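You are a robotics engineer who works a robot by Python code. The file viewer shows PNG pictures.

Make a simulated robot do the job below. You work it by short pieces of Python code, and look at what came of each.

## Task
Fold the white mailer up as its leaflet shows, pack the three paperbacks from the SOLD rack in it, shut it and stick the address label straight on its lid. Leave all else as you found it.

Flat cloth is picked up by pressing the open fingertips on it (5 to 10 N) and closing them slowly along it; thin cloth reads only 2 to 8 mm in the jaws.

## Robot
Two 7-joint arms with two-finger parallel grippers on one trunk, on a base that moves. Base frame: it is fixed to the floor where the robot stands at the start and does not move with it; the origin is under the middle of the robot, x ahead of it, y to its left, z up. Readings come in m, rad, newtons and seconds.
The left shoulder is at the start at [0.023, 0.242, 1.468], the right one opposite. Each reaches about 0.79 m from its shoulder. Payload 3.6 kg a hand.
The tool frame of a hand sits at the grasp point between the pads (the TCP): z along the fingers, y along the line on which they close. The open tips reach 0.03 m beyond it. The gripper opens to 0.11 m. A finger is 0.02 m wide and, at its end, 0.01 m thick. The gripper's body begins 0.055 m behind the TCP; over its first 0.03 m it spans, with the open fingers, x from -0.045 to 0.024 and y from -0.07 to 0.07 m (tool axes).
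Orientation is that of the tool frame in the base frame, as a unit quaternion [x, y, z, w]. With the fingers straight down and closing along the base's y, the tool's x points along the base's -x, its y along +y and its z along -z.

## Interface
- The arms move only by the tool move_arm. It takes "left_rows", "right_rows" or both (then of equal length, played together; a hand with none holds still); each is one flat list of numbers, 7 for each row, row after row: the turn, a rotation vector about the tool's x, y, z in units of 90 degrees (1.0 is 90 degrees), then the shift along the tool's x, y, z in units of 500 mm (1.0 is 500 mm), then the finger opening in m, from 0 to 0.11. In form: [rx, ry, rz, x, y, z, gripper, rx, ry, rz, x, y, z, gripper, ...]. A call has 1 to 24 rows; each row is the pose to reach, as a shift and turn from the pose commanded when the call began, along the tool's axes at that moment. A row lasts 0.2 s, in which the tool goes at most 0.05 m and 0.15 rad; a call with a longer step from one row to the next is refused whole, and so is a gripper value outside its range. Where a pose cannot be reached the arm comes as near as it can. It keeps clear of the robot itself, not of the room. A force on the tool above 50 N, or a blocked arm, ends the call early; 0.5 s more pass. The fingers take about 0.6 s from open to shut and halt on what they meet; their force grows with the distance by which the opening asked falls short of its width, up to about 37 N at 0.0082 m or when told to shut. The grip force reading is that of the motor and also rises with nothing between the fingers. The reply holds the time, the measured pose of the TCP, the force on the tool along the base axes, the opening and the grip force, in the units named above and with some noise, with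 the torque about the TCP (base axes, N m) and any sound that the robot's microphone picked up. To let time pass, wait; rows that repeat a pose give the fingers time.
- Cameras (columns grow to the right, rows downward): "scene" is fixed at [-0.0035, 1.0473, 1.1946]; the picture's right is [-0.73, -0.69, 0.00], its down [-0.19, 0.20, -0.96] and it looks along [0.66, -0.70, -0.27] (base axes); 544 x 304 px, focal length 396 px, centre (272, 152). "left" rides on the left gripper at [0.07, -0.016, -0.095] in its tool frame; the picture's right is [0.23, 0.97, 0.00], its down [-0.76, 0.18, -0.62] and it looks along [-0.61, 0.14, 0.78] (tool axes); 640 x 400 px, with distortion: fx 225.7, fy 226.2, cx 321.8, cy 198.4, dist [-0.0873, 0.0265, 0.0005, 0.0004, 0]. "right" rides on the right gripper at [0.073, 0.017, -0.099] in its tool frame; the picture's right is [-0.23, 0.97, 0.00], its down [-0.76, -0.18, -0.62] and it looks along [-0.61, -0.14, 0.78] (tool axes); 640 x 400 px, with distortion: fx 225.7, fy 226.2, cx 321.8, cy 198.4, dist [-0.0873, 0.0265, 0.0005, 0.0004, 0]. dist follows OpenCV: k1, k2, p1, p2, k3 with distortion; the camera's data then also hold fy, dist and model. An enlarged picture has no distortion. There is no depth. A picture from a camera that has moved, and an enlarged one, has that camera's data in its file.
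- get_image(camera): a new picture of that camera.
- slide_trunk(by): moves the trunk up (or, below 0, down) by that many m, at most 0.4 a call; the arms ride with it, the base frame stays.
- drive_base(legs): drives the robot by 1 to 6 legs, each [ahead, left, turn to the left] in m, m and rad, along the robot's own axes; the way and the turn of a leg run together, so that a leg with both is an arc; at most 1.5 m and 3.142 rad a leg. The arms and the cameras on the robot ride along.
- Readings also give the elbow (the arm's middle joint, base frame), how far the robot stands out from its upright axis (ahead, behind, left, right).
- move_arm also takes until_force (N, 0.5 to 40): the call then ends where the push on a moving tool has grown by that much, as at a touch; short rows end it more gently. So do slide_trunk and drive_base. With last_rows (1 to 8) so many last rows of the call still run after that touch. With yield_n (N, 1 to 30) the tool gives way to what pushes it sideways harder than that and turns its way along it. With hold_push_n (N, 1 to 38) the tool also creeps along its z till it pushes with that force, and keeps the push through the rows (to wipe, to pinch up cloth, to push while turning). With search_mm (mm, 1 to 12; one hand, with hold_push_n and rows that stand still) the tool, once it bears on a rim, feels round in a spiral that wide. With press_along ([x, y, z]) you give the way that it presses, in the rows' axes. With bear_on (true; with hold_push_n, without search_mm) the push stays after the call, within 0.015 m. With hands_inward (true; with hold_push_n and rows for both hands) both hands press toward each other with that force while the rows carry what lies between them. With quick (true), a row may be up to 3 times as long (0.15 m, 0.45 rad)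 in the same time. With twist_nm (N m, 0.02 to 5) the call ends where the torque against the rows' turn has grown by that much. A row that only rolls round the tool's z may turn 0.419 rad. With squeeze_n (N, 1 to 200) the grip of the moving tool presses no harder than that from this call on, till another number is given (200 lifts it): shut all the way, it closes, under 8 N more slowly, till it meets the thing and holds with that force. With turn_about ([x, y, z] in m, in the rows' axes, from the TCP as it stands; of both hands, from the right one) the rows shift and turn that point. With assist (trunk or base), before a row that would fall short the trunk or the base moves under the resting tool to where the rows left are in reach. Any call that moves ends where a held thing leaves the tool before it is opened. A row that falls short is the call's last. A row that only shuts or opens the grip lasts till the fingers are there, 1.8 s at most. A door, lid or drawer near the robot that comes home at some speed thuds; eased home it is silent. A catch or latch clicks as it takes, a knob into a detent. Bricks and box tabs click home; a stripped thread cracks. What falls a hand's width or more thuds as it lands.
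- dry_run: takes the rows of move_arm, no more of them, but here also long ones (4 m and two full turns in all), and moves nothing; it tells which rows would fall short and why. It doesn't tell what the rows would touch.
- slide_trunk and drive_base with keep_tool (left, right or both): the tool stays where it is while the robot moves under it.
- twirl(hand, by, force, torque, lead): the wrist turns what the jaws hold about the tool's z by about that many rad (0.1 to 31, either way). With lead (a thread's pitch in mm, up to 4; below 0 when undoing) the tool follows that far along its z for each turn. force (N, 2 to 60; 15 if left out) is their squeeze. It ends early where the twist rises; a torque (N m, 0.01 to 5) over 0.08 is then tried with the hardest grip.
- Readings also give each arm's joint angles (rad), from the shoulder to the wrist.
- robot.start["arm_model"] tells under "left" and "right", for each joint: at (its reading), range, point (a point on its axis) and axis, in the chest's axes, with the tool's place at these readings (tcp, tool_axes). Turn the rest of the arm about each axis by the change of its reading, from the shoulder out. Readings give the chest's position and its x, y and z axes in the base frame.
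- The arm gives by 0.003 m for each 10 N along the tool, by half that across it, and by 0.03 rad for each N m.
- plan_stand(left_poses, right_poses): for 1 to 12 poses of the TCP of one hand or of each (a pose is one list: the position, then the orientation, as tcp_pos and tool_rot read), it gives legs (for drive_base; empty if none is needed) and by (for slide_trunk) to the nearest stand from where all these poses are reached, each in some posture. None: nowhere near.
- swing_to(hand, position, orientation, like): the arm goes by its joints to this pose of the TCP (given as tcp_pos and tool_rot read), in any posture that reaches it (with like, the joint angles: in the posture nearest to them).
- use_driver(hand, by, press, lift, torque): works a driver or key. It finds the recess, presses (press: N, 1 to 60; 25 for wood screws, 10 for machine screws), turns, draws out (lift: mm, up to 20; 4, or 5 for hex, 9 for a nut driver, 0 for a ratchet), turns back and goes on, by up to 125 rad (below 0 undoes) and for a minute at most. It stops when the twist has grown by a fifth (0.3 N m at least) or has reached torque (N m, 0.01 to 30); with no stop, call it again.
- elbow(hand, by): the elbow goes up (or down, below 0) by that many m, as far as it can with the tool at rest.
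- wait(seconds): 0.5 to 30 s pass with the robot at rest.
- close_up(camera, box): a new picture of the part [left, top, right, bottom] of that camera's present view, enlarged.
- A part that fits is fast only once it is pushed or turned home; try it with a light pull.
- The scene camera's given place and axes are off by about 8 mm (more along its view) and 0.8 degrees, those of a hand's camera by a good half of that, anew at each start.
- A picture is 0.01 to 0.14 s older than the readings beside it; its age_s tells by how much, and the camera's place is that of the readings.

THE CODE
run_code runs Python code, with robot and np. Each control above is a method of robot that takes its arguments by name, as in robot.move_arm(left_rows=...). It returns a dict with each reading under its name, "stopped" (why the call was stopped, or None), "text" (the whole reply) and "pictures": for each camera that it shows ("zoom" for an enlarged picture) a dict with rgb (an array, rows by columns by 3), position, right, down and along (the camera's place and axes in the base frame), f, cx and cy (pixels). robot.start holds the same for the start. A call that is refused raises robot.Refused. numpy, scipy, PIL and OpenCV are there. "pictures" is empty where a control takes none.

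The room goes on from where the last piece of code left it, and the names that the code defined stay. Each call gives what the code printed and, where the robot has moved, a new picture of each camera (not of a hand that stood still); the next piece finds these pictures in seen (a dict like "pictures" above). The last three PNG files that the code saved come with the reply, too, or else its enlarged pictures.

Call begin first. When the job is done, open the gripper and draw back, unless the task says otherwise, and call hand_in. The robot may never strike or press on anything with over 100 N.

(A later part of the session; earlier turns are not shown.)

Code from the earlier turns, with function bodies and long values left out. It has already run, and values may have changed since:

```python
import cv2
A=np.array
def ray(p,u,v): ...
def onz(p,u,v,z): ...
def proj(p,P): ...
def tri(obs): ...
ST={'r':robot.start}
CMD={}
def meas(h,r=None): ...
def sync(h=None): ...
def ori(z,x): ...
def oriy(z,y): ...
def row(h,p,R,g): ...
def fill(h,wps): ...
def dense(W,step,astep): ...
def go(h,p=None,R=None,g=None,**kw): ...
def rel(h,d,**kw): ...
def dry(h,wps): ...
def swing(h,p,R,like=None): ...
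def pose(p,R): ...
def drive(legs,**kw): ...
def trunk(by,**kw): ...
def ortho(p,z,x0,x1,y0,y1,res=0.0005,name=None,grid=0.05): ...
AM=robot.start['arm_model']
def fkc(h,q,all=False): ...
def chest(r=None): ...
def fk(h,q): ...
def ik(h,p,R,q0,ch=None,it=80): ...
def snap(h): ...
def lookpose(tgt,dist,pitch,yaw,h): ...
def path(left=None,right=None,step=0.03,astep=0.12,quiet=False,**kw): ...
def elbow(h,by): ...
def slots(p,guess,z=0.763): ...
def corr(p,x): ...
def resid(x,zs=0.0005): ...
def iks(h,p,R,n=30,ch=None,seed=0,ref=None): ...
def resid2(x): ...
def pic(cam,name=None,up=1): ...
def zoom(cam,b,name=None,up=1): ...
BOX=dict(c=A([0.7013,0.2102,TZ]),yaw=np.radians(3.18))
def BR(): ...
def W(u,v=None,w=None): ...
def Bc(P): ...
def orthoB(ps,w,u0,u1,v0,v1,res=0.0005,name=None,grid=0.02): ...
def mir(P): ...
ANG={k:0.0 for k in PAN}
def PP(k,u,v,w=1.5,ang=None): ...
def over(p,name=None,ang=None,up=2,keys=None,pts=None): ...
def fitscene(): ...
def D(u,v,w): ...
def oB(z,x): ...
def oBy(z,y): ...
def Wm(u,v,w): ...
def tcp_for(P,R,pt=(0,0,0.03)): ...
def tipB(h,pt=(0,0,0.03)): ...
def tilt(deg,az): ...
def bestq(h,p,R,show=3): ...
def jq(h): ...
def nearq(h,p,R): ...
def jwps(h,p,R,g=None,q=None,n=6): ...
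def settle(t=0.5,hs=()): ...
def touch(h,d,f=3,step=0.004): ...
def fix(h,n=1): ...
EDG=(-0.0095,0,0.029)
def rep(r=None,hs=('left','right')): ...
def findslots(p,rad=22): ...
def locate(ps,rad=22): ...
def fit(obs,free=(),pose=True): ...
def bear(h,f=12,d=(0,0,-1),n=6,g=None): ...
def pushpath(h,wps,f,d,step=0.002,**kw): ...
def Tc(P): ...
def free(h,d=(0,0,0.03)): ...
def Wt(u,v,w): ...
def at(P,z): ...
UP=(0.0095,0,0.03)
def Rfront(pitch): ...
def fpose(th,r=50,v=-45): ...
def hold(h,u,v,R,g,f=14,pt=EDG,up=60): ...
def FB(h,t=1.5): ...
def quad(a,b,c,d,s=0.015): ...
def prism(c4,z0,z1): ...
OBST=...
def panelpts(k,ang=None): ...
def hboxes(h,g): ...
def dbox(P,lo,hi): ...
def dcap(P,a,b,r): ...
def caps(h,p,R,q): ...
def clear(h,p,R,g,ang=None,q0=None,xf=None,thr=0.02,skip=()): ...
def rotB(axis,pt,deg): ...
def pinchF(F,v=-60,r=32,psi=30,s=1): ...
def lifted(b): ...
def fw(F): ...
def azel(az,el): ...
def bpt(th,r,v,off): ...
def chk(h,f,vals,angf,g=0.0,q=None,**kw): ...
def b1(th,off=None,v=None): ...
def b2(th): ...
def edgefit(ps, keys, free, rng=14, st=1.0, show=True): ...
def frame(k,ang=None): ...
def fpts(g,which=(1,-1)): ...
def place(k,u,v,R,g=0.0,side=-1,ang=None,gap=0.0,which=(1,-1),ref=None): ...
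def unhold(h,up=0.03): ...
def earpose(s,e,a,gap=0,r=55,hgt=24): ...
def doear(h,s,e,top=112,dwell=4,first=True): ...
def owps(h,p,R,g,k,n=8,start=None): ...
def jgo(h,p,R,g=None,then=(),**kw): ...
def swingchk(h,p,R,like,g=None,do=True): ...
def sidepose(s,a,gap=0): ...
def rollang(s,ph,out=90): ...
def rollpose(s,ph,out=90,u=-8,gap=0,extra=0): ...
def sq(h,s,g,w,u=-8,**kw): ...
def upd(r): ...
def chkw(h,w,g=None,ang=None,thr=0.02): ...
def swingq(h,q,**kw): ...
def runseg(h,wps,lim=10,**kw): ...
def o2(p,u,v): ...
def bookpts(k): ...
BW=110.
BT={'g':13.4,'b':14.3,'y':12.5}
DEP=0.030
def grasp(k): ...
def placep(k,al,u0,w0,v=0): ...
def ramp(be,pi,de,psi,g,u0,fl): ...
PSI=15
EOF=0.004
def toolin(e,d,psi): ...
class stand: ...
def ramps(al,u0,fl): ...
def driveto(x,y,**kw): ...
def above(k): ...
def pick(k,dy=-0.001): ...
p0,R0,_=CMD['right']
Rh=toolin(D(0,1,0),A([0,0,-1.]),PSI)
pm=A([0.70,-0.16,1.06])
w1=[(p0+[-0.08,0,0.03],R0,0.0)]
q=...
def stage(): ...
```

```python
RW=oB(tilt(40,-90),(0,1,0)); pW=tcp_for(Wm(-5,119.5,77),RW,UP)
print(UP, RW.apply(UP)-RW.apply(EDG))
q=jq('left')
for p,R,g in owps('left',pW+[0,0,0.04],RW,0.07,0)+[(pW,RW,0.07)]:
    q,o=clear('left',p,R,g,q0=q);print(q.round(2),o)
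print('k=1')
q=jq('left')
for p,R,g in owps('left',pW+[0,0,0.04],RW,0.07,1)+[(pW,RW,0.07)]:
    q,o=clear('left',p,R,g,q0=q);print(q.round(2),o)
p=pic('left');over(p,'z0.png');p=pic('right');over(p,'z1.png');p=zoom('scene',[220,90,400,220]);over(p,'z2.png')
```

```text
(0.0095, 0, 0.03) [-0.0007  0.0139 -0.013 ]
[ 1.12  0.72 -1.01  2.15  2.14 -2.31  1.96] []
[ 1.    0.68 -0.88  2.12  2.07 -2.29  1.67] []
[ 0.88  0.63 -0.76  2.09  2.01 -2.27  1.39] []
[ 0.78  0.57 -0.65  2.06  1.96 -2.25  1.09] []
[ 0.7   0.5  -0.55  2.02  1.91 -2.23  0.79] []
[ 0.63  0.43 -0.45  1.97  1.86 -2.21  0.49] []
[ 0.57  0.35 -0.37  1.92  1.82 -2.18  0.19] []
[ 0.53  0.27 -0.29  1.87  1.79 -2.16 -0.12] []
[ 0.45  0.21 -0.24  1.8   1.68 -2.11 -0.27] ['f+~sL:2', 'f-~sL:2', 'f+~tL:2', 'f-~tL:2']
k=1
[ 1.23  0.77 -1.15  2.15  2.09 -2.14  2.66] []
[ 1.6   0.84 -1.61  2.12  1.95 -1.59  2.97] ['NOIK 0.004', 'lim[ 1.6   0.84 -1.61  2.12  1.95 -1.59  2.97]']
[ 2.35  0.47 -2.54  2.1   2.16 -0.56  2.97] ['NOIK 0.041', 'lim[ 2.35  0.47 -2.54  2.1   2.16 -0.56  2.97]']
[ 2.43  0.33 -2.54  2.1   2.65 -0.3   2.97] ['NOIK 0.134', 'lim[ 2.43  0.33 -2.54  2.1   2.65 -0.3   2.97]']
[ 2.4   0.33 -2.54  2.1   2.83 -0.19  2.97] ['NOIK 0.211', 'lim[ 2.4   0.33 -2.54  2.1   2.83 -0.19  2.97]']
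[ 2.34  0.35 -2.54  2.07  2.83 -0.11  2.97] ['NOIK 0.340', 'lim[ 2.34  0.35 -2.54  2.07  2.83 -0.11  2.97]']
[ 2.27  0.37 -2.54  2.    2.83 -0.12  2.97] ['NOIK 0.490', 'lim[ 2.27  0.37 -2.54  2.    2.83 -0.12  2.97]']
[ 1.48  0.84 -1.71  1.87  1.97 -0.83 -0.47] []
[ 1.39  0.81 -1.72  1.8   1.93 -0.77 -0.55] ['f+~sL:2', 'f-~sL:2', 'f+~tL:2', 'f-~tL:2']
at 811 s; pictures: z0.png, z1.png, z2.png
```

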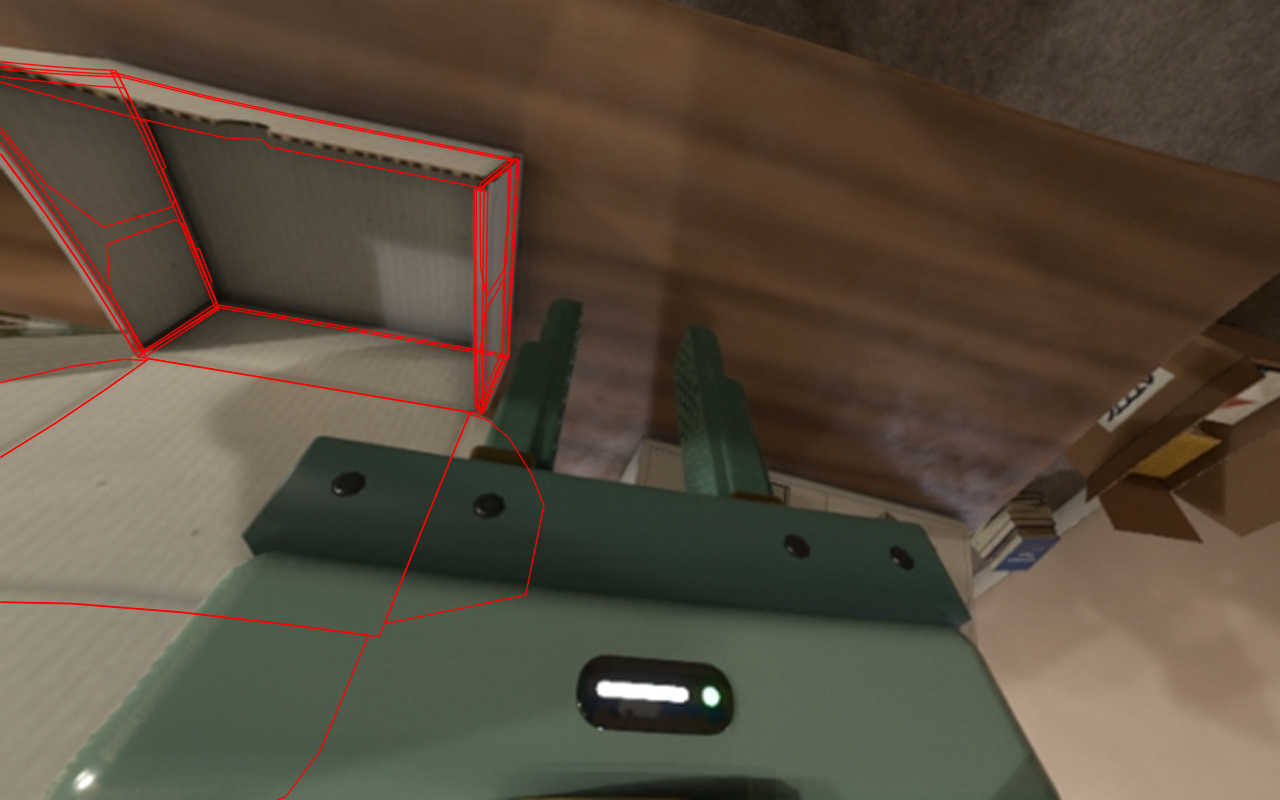

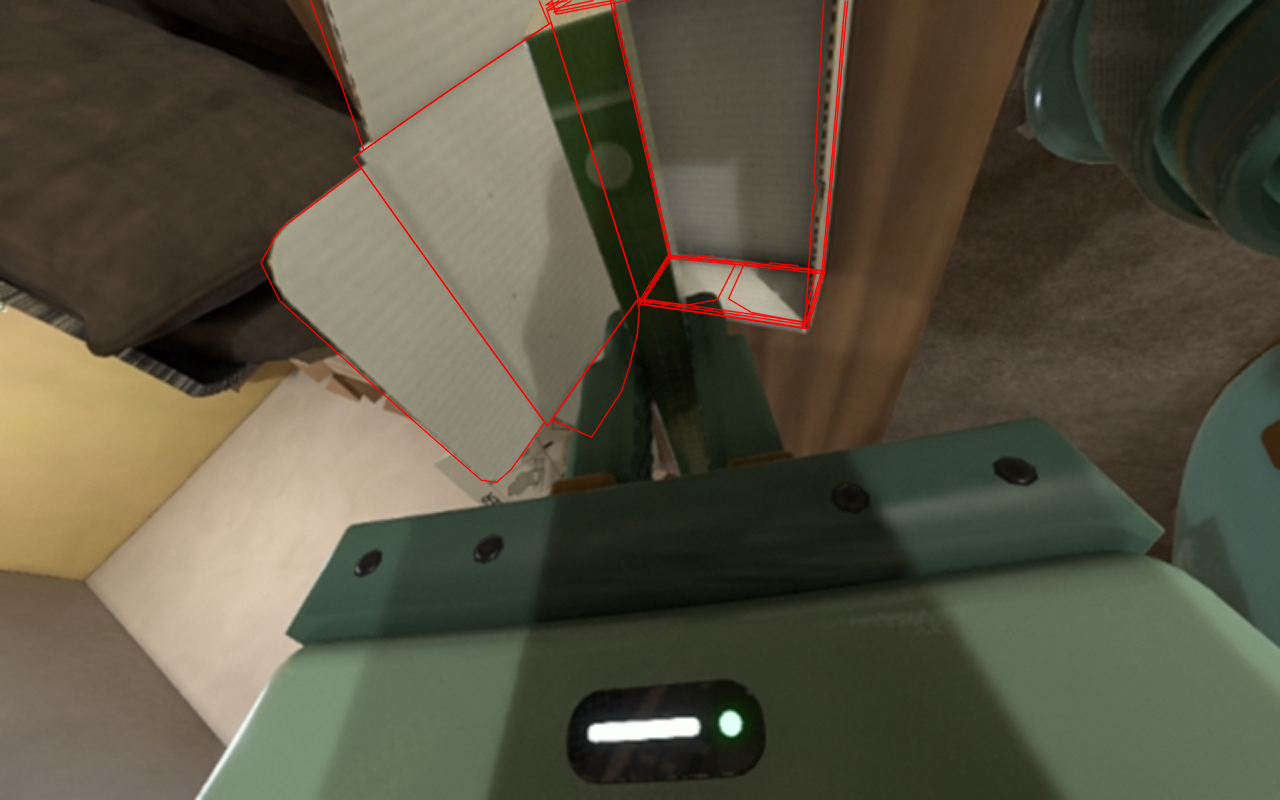

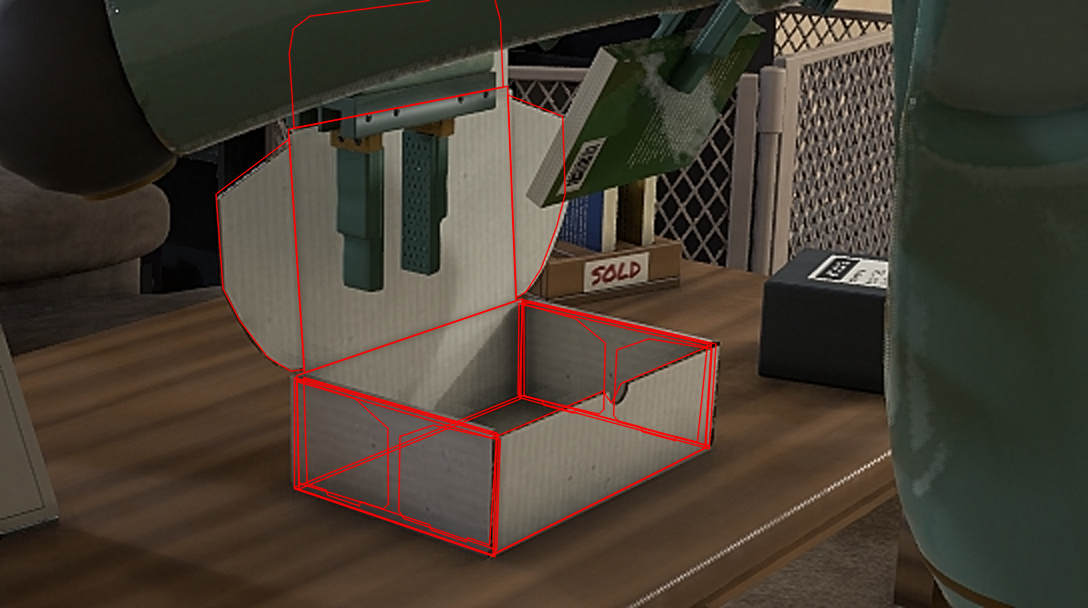

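```python
jgo('left',pW+[0,0,0.04],RW,0.07,quiet=True)
go('left',pW+[0,0,0.004],quiet=True);bear('left',10,n=7)
p,R=placep('g',65,20,110)
jgo('right',p,R,0.0);settle(0.6,['left','right']);print(jq('right').round(2))
def bookpts(k,p,R):
    ps=np.radians(PSI);e=R.apply([-np.cos(ps),0,np.sin(ps)]);d=R.apply([np.sin(ps),0,np.cos(ps)]);n=R.apply([0,1,0])
    s=p+R.apply([0,0,0.03])-d*DEP-e*EOF
    return A([s+e*a+d*b+n*c for a in(-0.085,0.085) for b in (0,BW/1000) for c in (-BT[k]/2000,BT[k]/2000)])
P=bookpts('g',*meas('right'));print((A([Bc(x) for x in P])*1000).round(0))
p=pic('left');over(p,'z0.png',pts=P,keys=[]);p=zoom('scene',[220,90,400,220]);over(p,'z2.png',pts=P,keys=[])
```

```text
l tipB [ -4.7 112.9  82.6] FB [ 0.8 -0.3  9.8] w 0.07 gf 0.1 err [0. 0. 0.]
r tipB [ -8.1   3.9 185.7] FB [-0.6  0.2 -1.8] w 0.0138 gf 21.4 err [-0.4 -0.1  0.3]
l tipB [ -4.7 113.   82.6] FB [-0.5  0.  10. ] w 0.0699 gf 0.0 err [0.  0.1 0. ]
r tipB [ -8.4   3.8 186.1] FB [-0.2  1.4 -1.1] w 0.0138 gf 21.2 err [-0.7 -0.2  0.7]
[ 0.91  0.32 -0.89  2.12  1.45 -2.24  0.31]
[[-15. -85. 216.]
 [-27. -85. 210.]
 [ 32. -85. 117.]
 [ 19. -85. 111.]
 [-15.  85. 216.]
 [-27.  85. 210.]
 [ 32.  85. 116.]
 [ 20.  85. 111.]]
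at 820 s; pictures: scene, right, left, z0.png, z2.png
```

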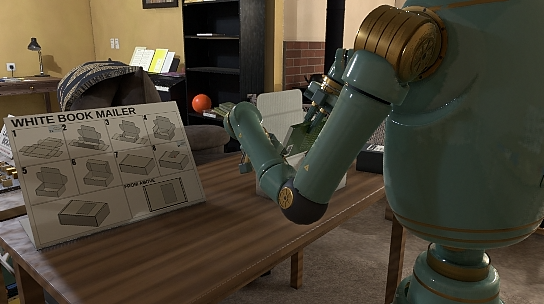

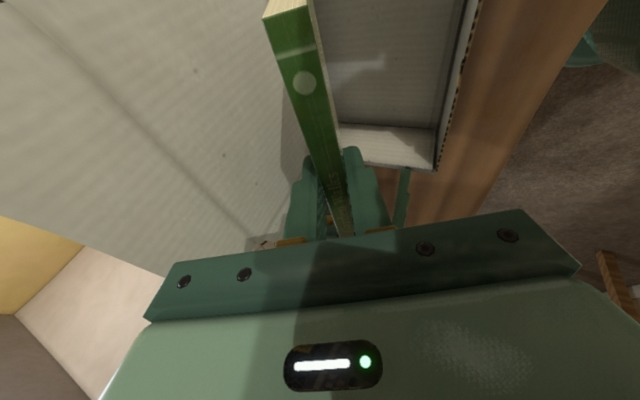

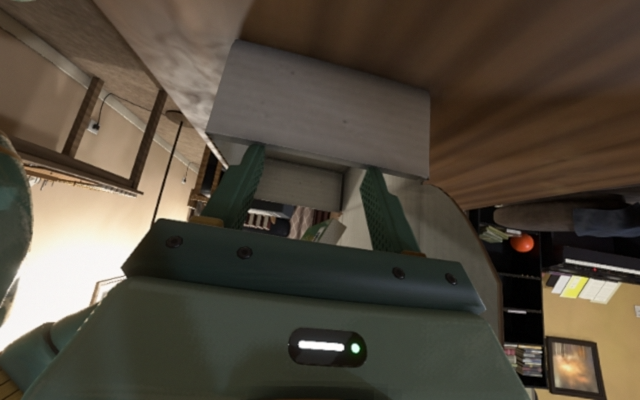

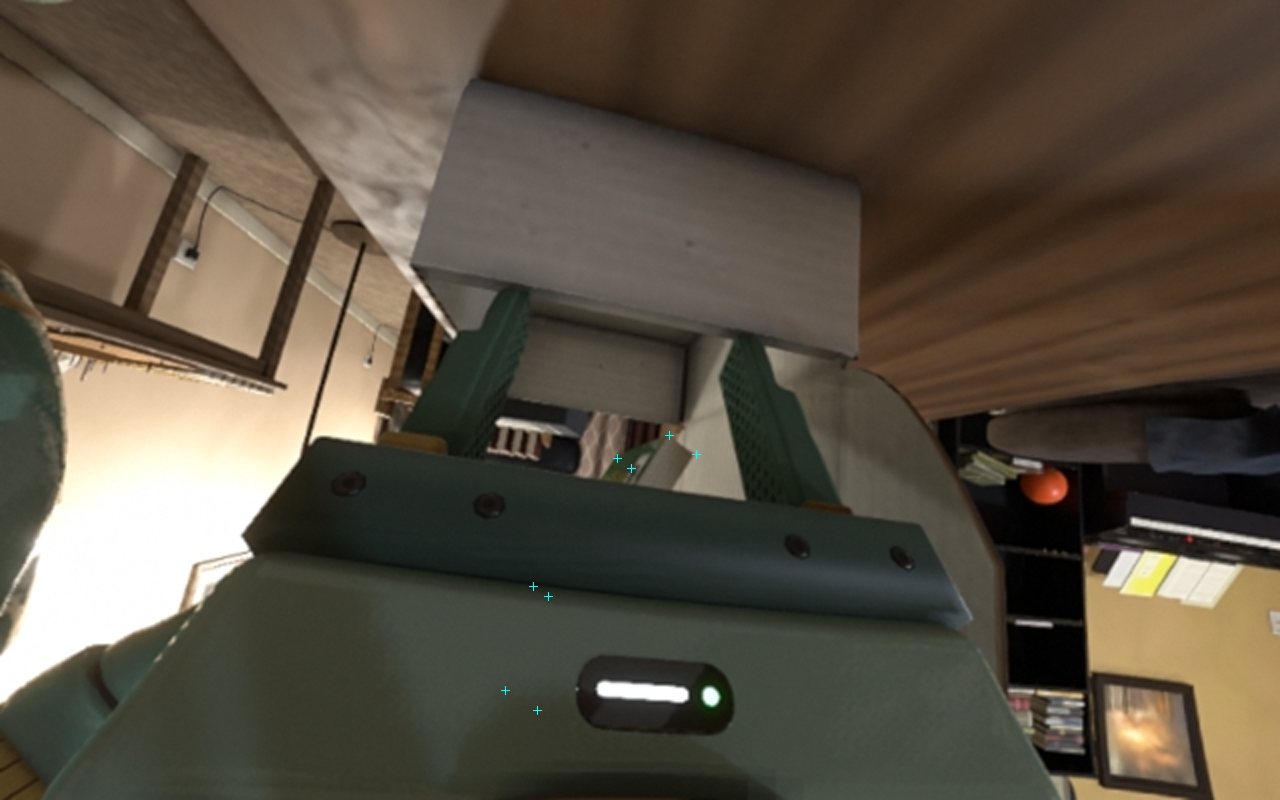

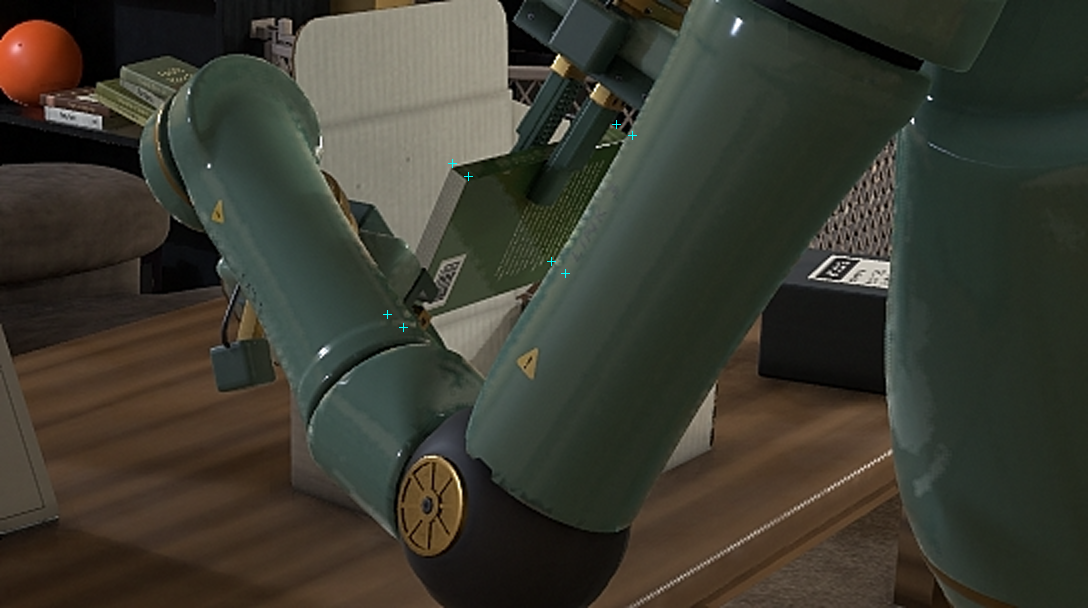

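```python
print(ST['r']['left_elbow'],ST['r']['right_elbow'])
r=path(right=[placep('g',55,48,40)+(0.0,)],step=0.02,astep=0.08)
r=path(right=[placep('g',47,63,10)+(0.0,)],step=0.01,astep=0.06,until_force=4)
print(FB('right',0.8))
p=pic('right');over(p,'z0.png',pts=bookpts('g',*meas('right')))
```

```text
[0.435, 0.5082, 0.908] [0.5363, -0.1204, 0.9836]
r tipB [  7.9   4.  111.5] FB [-0.3  0.2 -2.4] w 0.0138 gf 21.5 err [0.2 0.  2.1]
r tipB [14.   6.1 74.1] FB [ 0.5 -0.8 -1.3] w 0.0138 gf 21.0 err [0.4 2.1 0.8]
[ 0.59 -0.13 -0.9 ]
at 825 s; pictures: scene, right, z0.png
```

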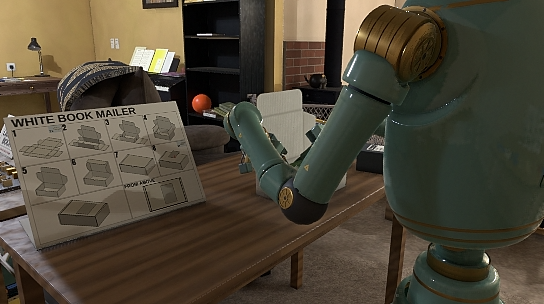

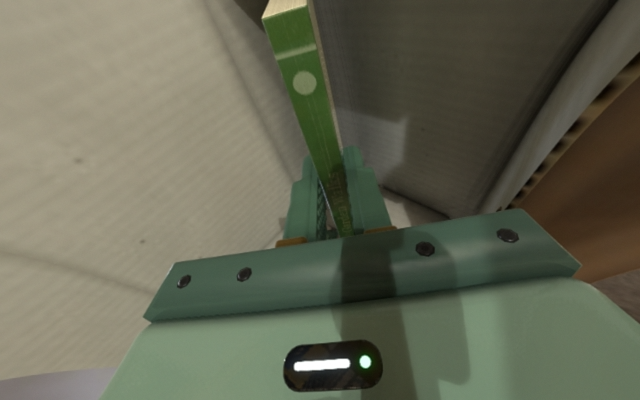

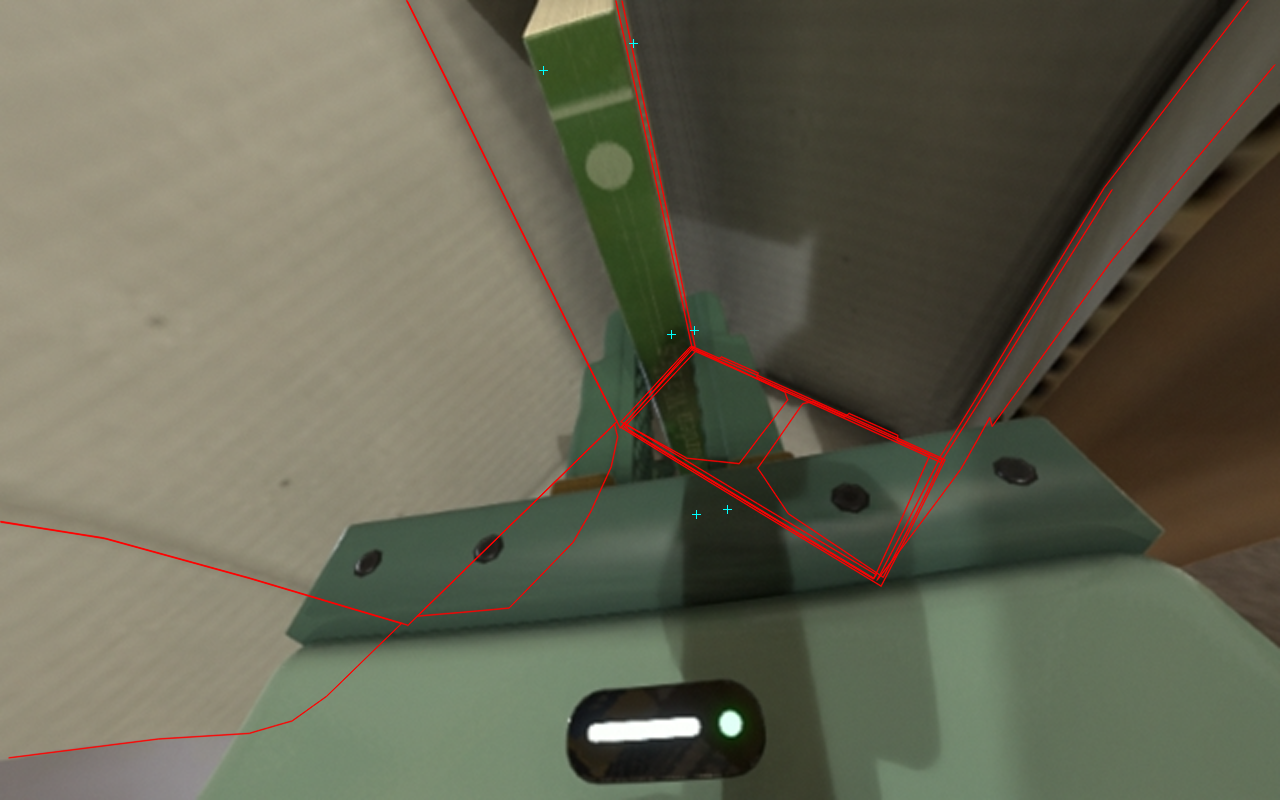

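```python
def bB(k):
    P=A([Bc(x) for x in bookpts(k,*meas('right'))])*1000
    return P[:,0].max().round(1),P[:,2].min().round(1),P[:,1].min().round(1),P[:,1].max().round(1)
print(bB('g'))
print(touch('right',[0,0,-0.014],f=2,step=0.002));print(FB('right',1.0),bB('g'));rep()
```

```text
(np.float64(73.4), np.float64(10.8), np.float64(-82.6), np.float64(87.5))
r tipB [14.   5.7 66. ] FB [-0.8 -0.8 -1.4] w 0.0138 gf 21.5 err [0. 0. 0.]
True
[ 0.1  -0.01 -1.6 ] (np.float64(73.9), np.float64(3.3), np.float64(-83.3), np.float64(86.8))
l tipB [ -4.7 113.   82.6] FB [ 0.3  0.4 10.7] w 0.0699 gf 0.0 err [0.  0.1 0. ]
r tipB [14.   5.8 66.1] FB [ 0.1 -0.  -1.6] w 0.0138 gf 21.5 err [0.  0.1 0.1]
at 828 s; pictures: scene, right
```

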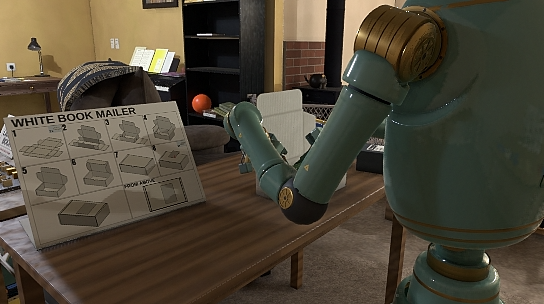

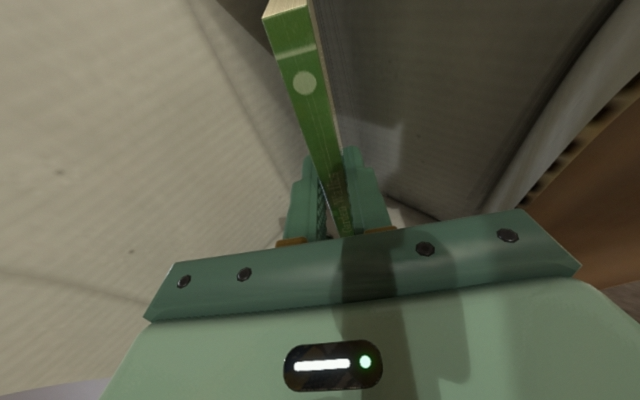

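```python
def ramps2(k,al,fl):
    u=lambda b:74.0-BT[k]*np.sin(np.radians(b))
    return [ramp(b,pi,de,ps,g,u(b),fl) for b,pi,de,ps,g in [(al-0.5,al+2,27,12,0.028),(al-5,al+5,20,5,0.05),(32,56,15,0,0.07),(21,65,11,0,0.085),(10,75,8,0,0.095),(6,78,5,0,0.095)]]
Wp=ramps2('g',47,3)
q=jq('right')
for p,R,g in Wp:
    q,o=clear('right',p,R,g,q0=q);print(Bc(p).round(3),q.round(2),o)
print(Bc(CMD['right'][0]).round(3))
ok=runseg('right',Wp[:2],step=0.004,astep=0.04);rep(hs=['right']);print(ok)
p=pic('right');over(p,'z0.png')
```

```text
[-0.002 -0.003  0.094] [ 0.62  0.37 -1.04  1.98  0.58 -1.59 -0.08] ['body~F:18']
[-0.003 -0.001  0.1  ] [ 0.63  0.27 -1.01  1.95  0.64 -1.85  0.  ] []
[-0.006 -0.     0.093] [ 0.62  0.19 -0.99  1.89  0.7  -2.01  0.05] []
[-0.003  0.     0.078] [ 0.63  0.14 -0.92  1.79  0.86 -2.09  0.03] []
[0.004 0.    0.056] [ 0.67  0.09 -0.86  1.63  1.01 -2.13 -0.02] ['body~F:19']
[0.004 0.    0.049] [ 0.68  0.07 -0.84  1.57  1.05 -2.15 -0.03] ['body~F:18']
[-0.006 -0.002  0.087]
r tipB [14.4  0.1 76. ] FB [-1.4 -0.2 -0.4] w 0.0501 gf 0.7 err [-0.8 -1.  -0.2]
r tipB [14.4  0.1 76. ] FB [-1.4 -0.2 -0.4] w 0.0501 gf 0.7 err [-0.8 -1.  -0.2]
True
at 831 s; pictures: scene, right, z0.png
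```

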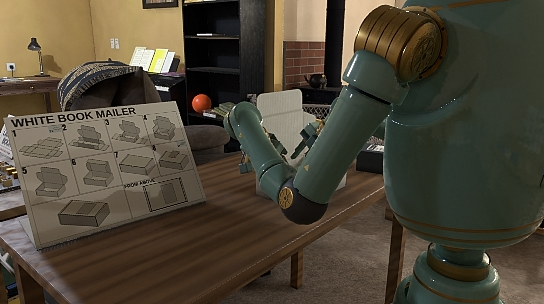

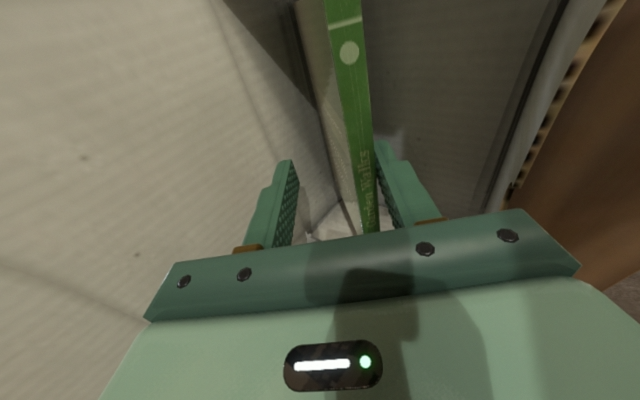

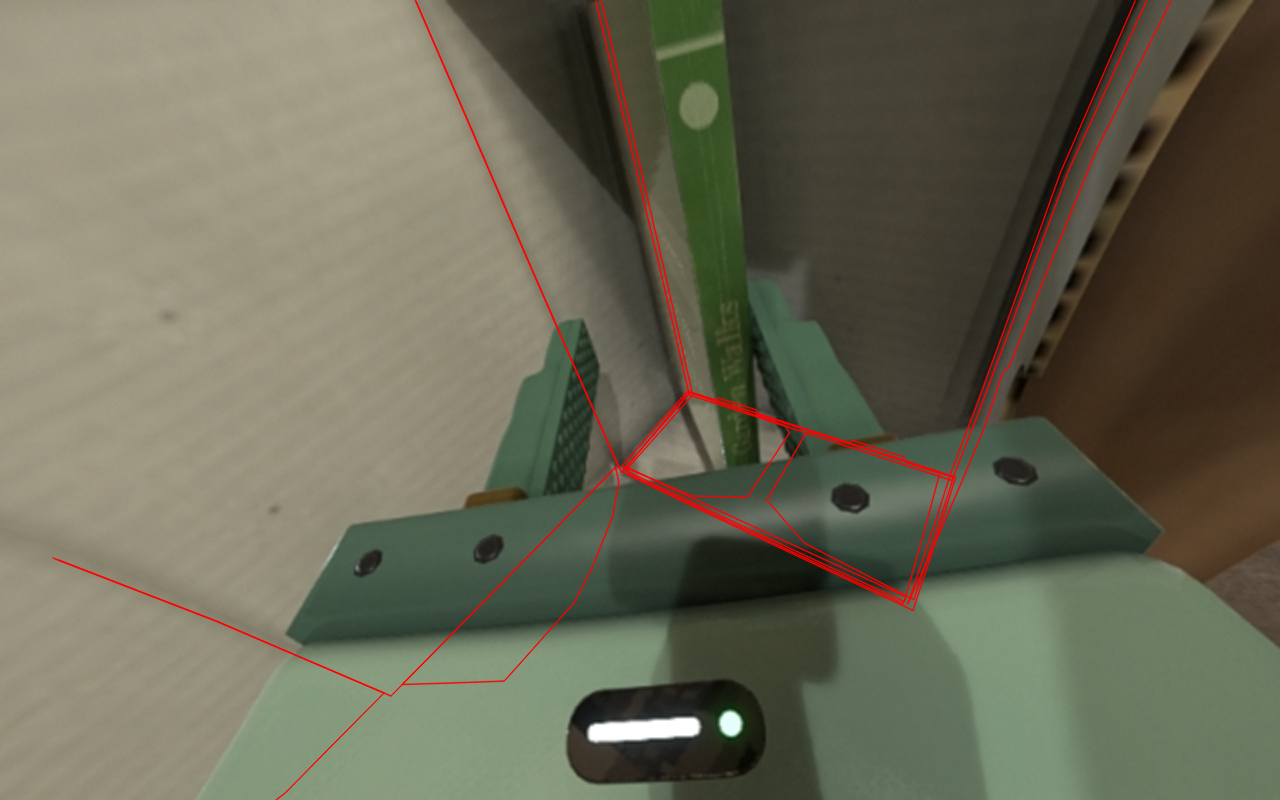

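```python
for i,w in enumerate(Wp[2:5]):
    ok=runseg('right',[w],lim=6,step=0.004,astep=0.04);rep(hs=['right'])
    p=pic('right','z%d.png'%i)
    if not ok: break
```

```text
r tipB [10.  -1.7 69.3] FB [-0.1  0.4  0.5] w 0.0705 gf 0.9 err [-0.9 -1.6  0.9]
r tipB [10.  -1.7 69.3] FB [-0.1  0.4  0.5] w 0.0705 gf 0.9 err [-0.9 -1.6  0.9]
r tipB [ 8.8  0.2 49.7] FB [-1.  -0.3 -1.8] w 0.0848 gf 0.4 err [-0.8  0.3 -0.7]
r tipB [ 8.8  0.2 49.7] FB [-1.  -0.3 -1.8] w 0.0848 gf 0.4 err [-0.8  0.3 -0.7]
r tipB [10.  -1.4 26.6] FB [ 0.3 -0.8 -0.5] w 0.0952 gf 0.0 err [-1.1 -1.4 -0. ]
r tipB [10.  -1.4 26.6] FB [ 0.3 -0.8 -0.5] w 0.0952 gf 0.0 err [-1.1 -1.4 -0. ]
at 837 s; pictures: scene, right, z0.png, z1.png, z2.png
```

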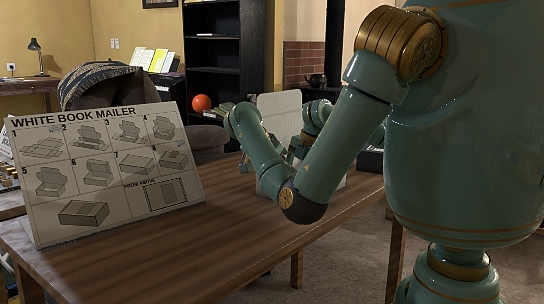

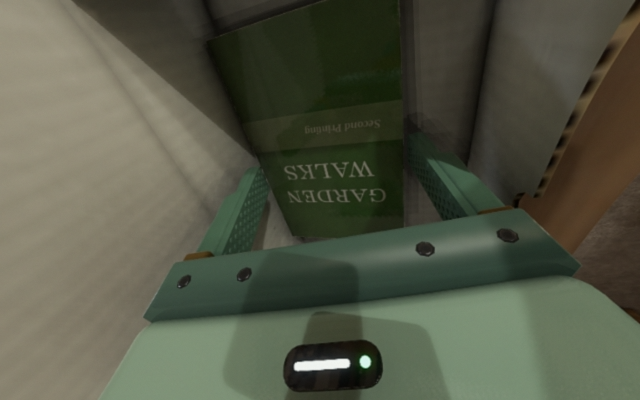

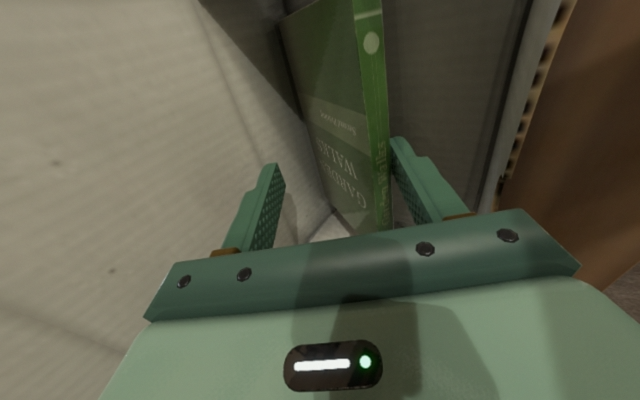

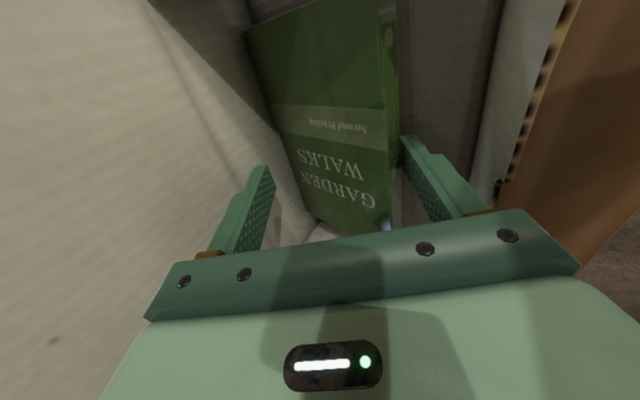

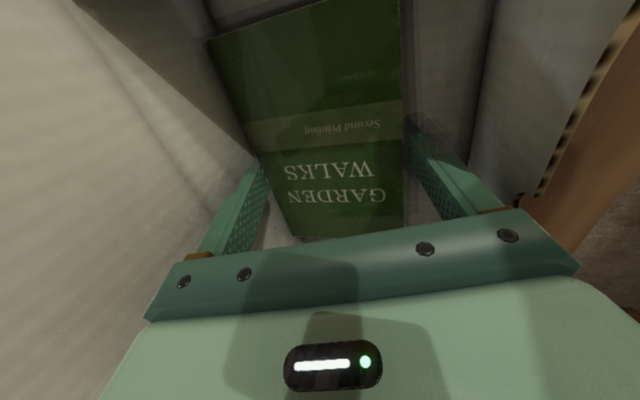

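```python
def leave():
    rel('right',D(-0.005,0,-0.001),step=0.002,quiet=True);print(FB('right',0.6))
    r=rel('right',D(-0.012,0,0.06),step=0.012,quiet=True);assert not r['bad']
    r=go('right',CMD['right'][0]+D(-0.035,0,0.075),g=0.05,quiet=True);settle(0.6,['left','right'])
def bookov(p,w,name,u1=75.5,v=0):
    P=A([Wm(u,v+dv,w) for u in (u1,u1-110) for dv in (-85,85)]);over(p,name,pts=P)
leave()
bookov(pic('right'),16.4,'z0.png')
```

```text
[-0.02 -0.3  -0.3 ]
l tipB [ -4.6 113.   82.5] FB [0.7 0.6 9.9] w 0.0699 gf 0.1 err [ 0.   0.2 -0.1]
r tipB [-39.5  -1.4 160.1] FB [ 0.3  0.2 -0.2] w 0.0504 gf 0.1 err [ 1.3 -1.4 -0.5]
at 842 s; pictures: scene, right, z0.png
```

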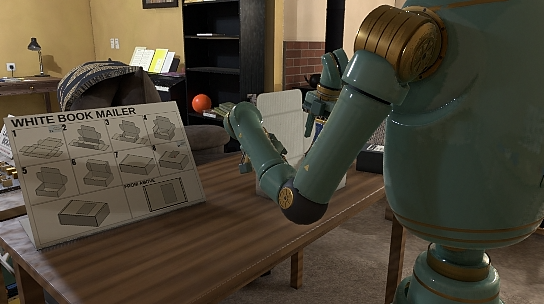

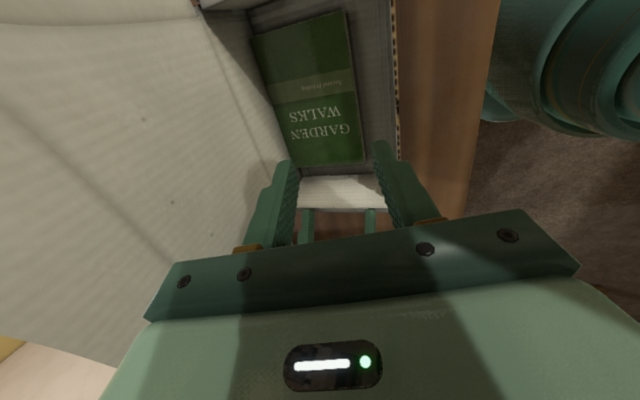

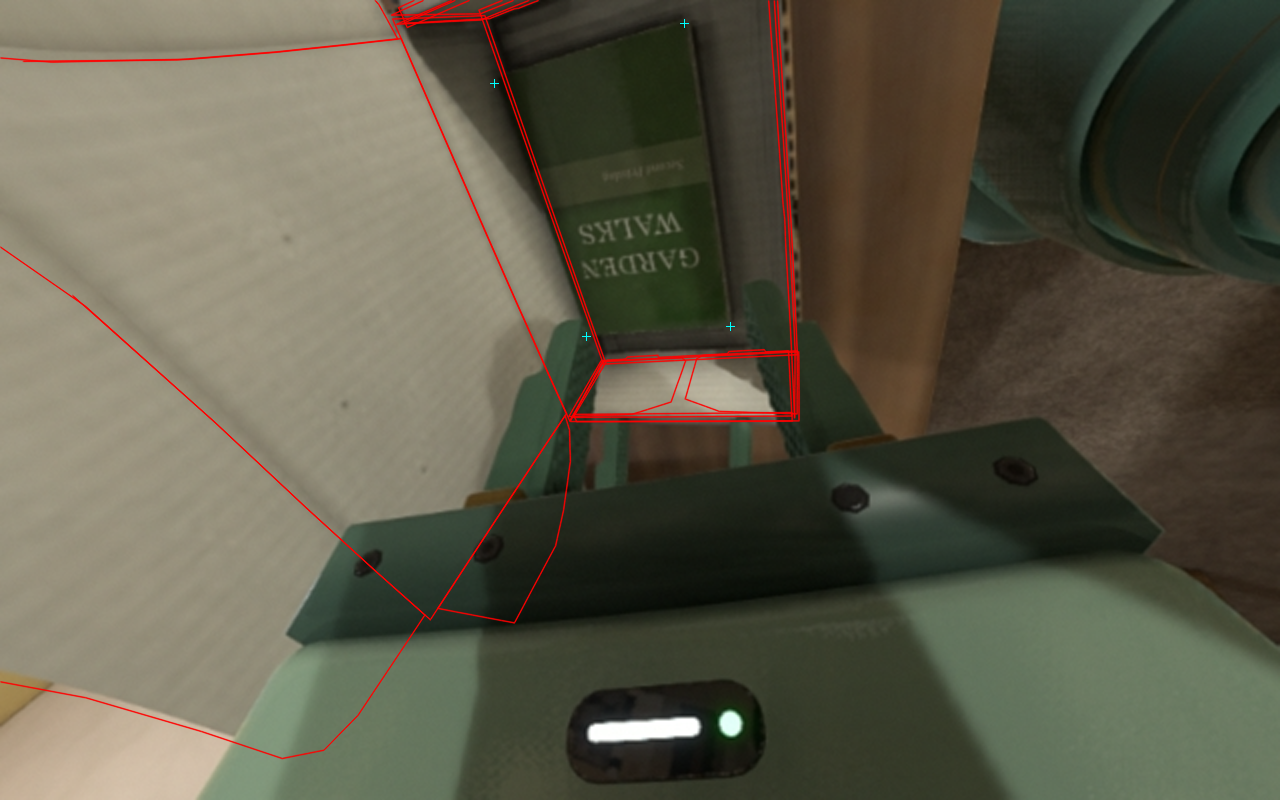

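```python
p=zoom('right',[200,0,440,220]);im=orthoB(p,0.0164,-0.1,0.1,-0.13,0.13,res=0.0003,name='z0.png')
```

```text
at 842 s; pictures: z0.png
```

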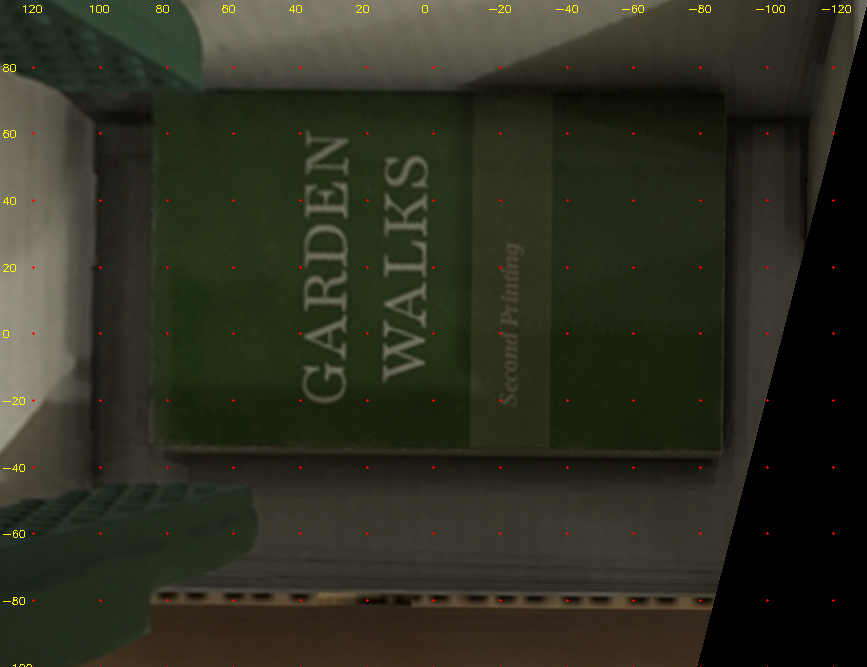

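```python
def torack():
    unhold('left',0.04)
    t=np.radians(80);Rh=toolin(D(0,1,0),D(np.cos(t),0,-np.sin(t)),PSI)
    jgo('right',A([0.64,0.0,1.0]),Rh,0.026,quiet=True)
    driveto(0.32,-0.03,keep_tool='left');rep();print(jq('left').round(2),jq('right').round(2))
with stand(0.32,-0.03):
    print(clear('left',pW+[0,0,0.04],RW,0.07))
torack()
above('b')
```

```text
(array([ 0.1133,  0.7551,  0.2123,  1.9113,  2.2781, -2.1852, -0.4595]), [])
l tipB [ -4.7 113.3  82.8] FB [ 0.7 -0.5  2. ] w 0.0699 gf 0.1 err [0. 0. 0.]
stand [0.3214, -0.0307, -0.004] None
l tipB [ -6.6 112.6 120.8] FB [-0.7  0.9 -0.6] w 0.07 gf 0.0 err [0. 0. 0.]
r tipB [  -6.5 -395.6  211.1] FB [ 0.2 -0.5 -0.5] w 0.0264 gf 0.0 err [0. 0. 0.]
[ 0.11  0.76  0.22  1.92  2.28 -2.18 -0.46] [ 0.88  0.85 -0.61  2.29  2.1  -2.23  0.25]
r tipB [ 271.5 -417.8  133.4] FB [0.2 1.3 0.2] w 0.0264 gf 0.1 err [ 0.2  0.4 -0.1]
at 858 s; pictures: scene, right, left, z0.png
```

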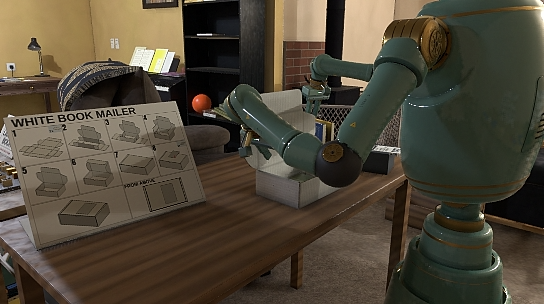

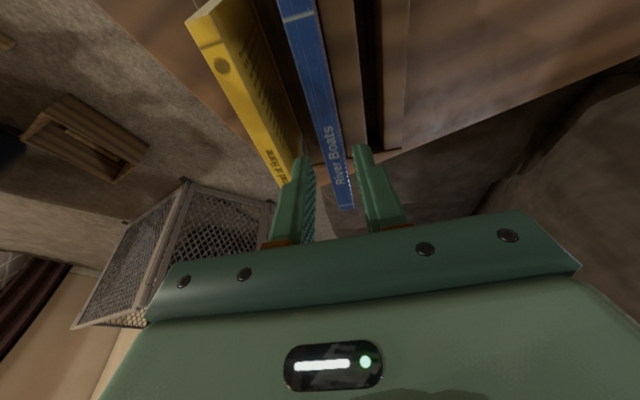

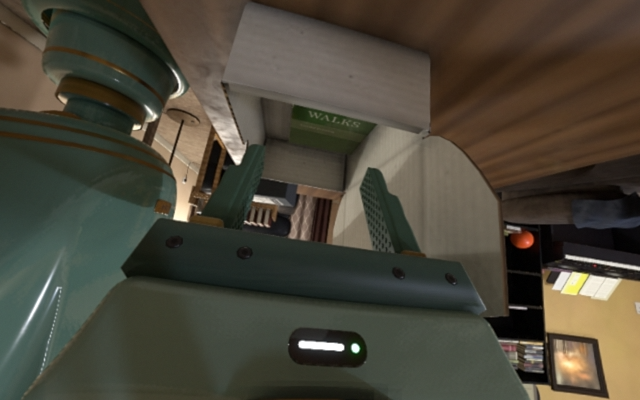

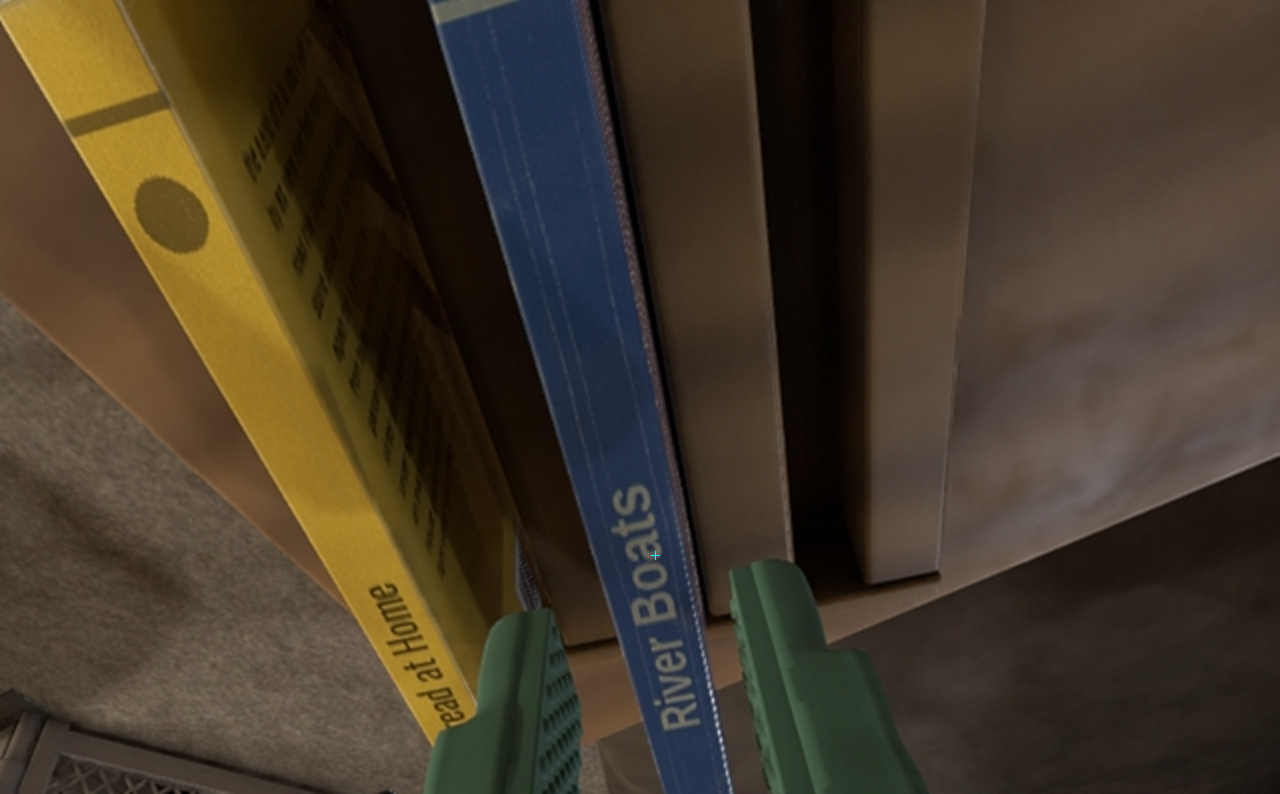

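```python
pick('b',dy=-0.0018);rep(hs=['right'])
```

```text
r tipB [ 269.7 -418.6   90.9] FB [-0.2  0.5  0.3] w 0.0264 gf 0.2 err [-1.1  1.3  2.4]
r tipB [ 270.7 -419.4   89.3] FB [-1.   0.9  0.4] w 0.0148 gf 21.7 err [-0.   0.5  0.8]
r tipB [ 270.1 -420.1  109.5] FB [ 0.   0.6 -1.7] w 0.0148 gf 22.1 err [-0.5 -0.3  1. ]
[ 0.11  0.19 -2.7 ]
r tipB [ 269.4 -419.6  209.6] FB [-0.1 -0.2 -2. ] w 0.0148 gf 21.7 err [-1.3  0.2  1.1]
[-0.57  0.53 -1.4 ]
r tipB [ 269.5 -419.5  209.1] FB [-0.6  0.5 -1.4] w 0.0148 gf 22.5 err [-1.2  0.3  0.6]
at 868 s; pictures: scene, right
```

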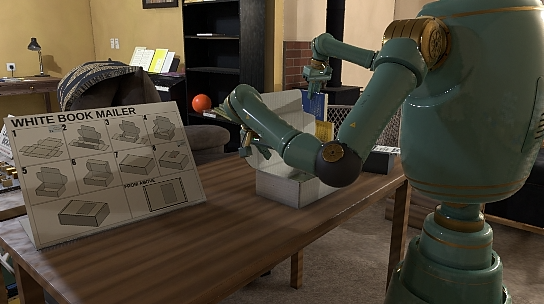

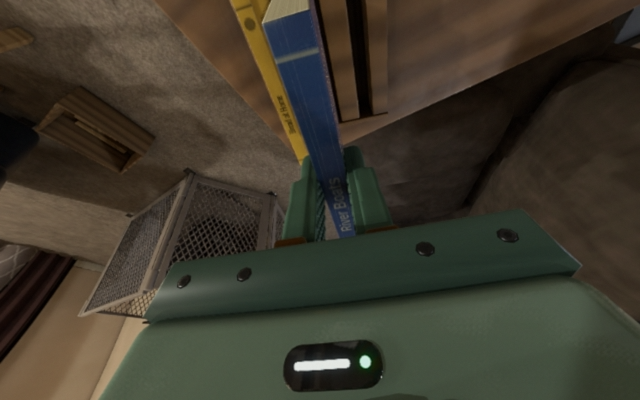

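```python
def tobox(k,fl):
    stage()
    driveto(0.24,0.20,keep_tool='left')
    go('left',pW+[0,0,0.03],RW,0.07,quiet=True);go('left',pW+[0,0,0.004],quiet=True);bear('left',10,n=7)
    p,R=placep(k,65,20,110);jgo('right',p,R,0.0,quiet=True)
    r=path(right=[placep(k,55,46,fl+37)+(0.0,)],step=0.02,astep=0.08,quiet=True);assert not r['bad']
    r=path(right=[placep(k,47,61.5,fl+7)+(0.0,)],step=0.01,astep=0.06,until_force=4);assert not r['bad']
    settle(0.5);print(bB(k))
    print(touch('right',[0,0,-0.014],f=2,step=0.002));print(FB('right',1.0),bB(k));rep()
tobox('b',16.5)
```

```text
r tipB [   5.6 -302.9  255.1] FB [-1.1  0.5 -1. ] w 0.0148 gf 21.8 err [-1.7 -0.7  0.7]
[ 1.    0.56 -0.76  2.45  1.87 -2.44  0.59] [ 0.37 -0.62 -1.8 ]
stand [0.2352, 0.2008, 0.003] None
l tipB [ -4.7 111.5  82.7] FB [ 2.1 -0.1 10.9] w 0.0696 gf 0.1 err [0. 0. 0.]
r tipB [11.9  3.  85.4] FB [ 0.5  0.1 -1.4] w 0.0148 gf 22.4 err [-0.2 -1.  -1.5]
(np.float64(71.8), np.float64(21.6), np.float64(-86.4), np.float64(83.9))
r tipB [11.8  2.9 78.9] FB [-0.1 -0.2 -0.8] w 0.0148 gf 22.6 err [0. 0. 0.]
True
[ 0.47 -0.63 -1.3 ] (np.float64(72.2), np.float64(15.7), np.float64(-86.1), np.float64(84.2))
l tipB [ -4.6 111.5  82.8] FB [1.6 0.7 9.6] w 0.0696 gf 0.0 err [0.  0.  0.1]
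r tipB [12.  3. 79.] FB [ 0.5 -0.6 -1.3] w 0.0148 gf 22.2 err [0.2 0.1 0.1]
at 890 s; pictures: scene, right, left
```

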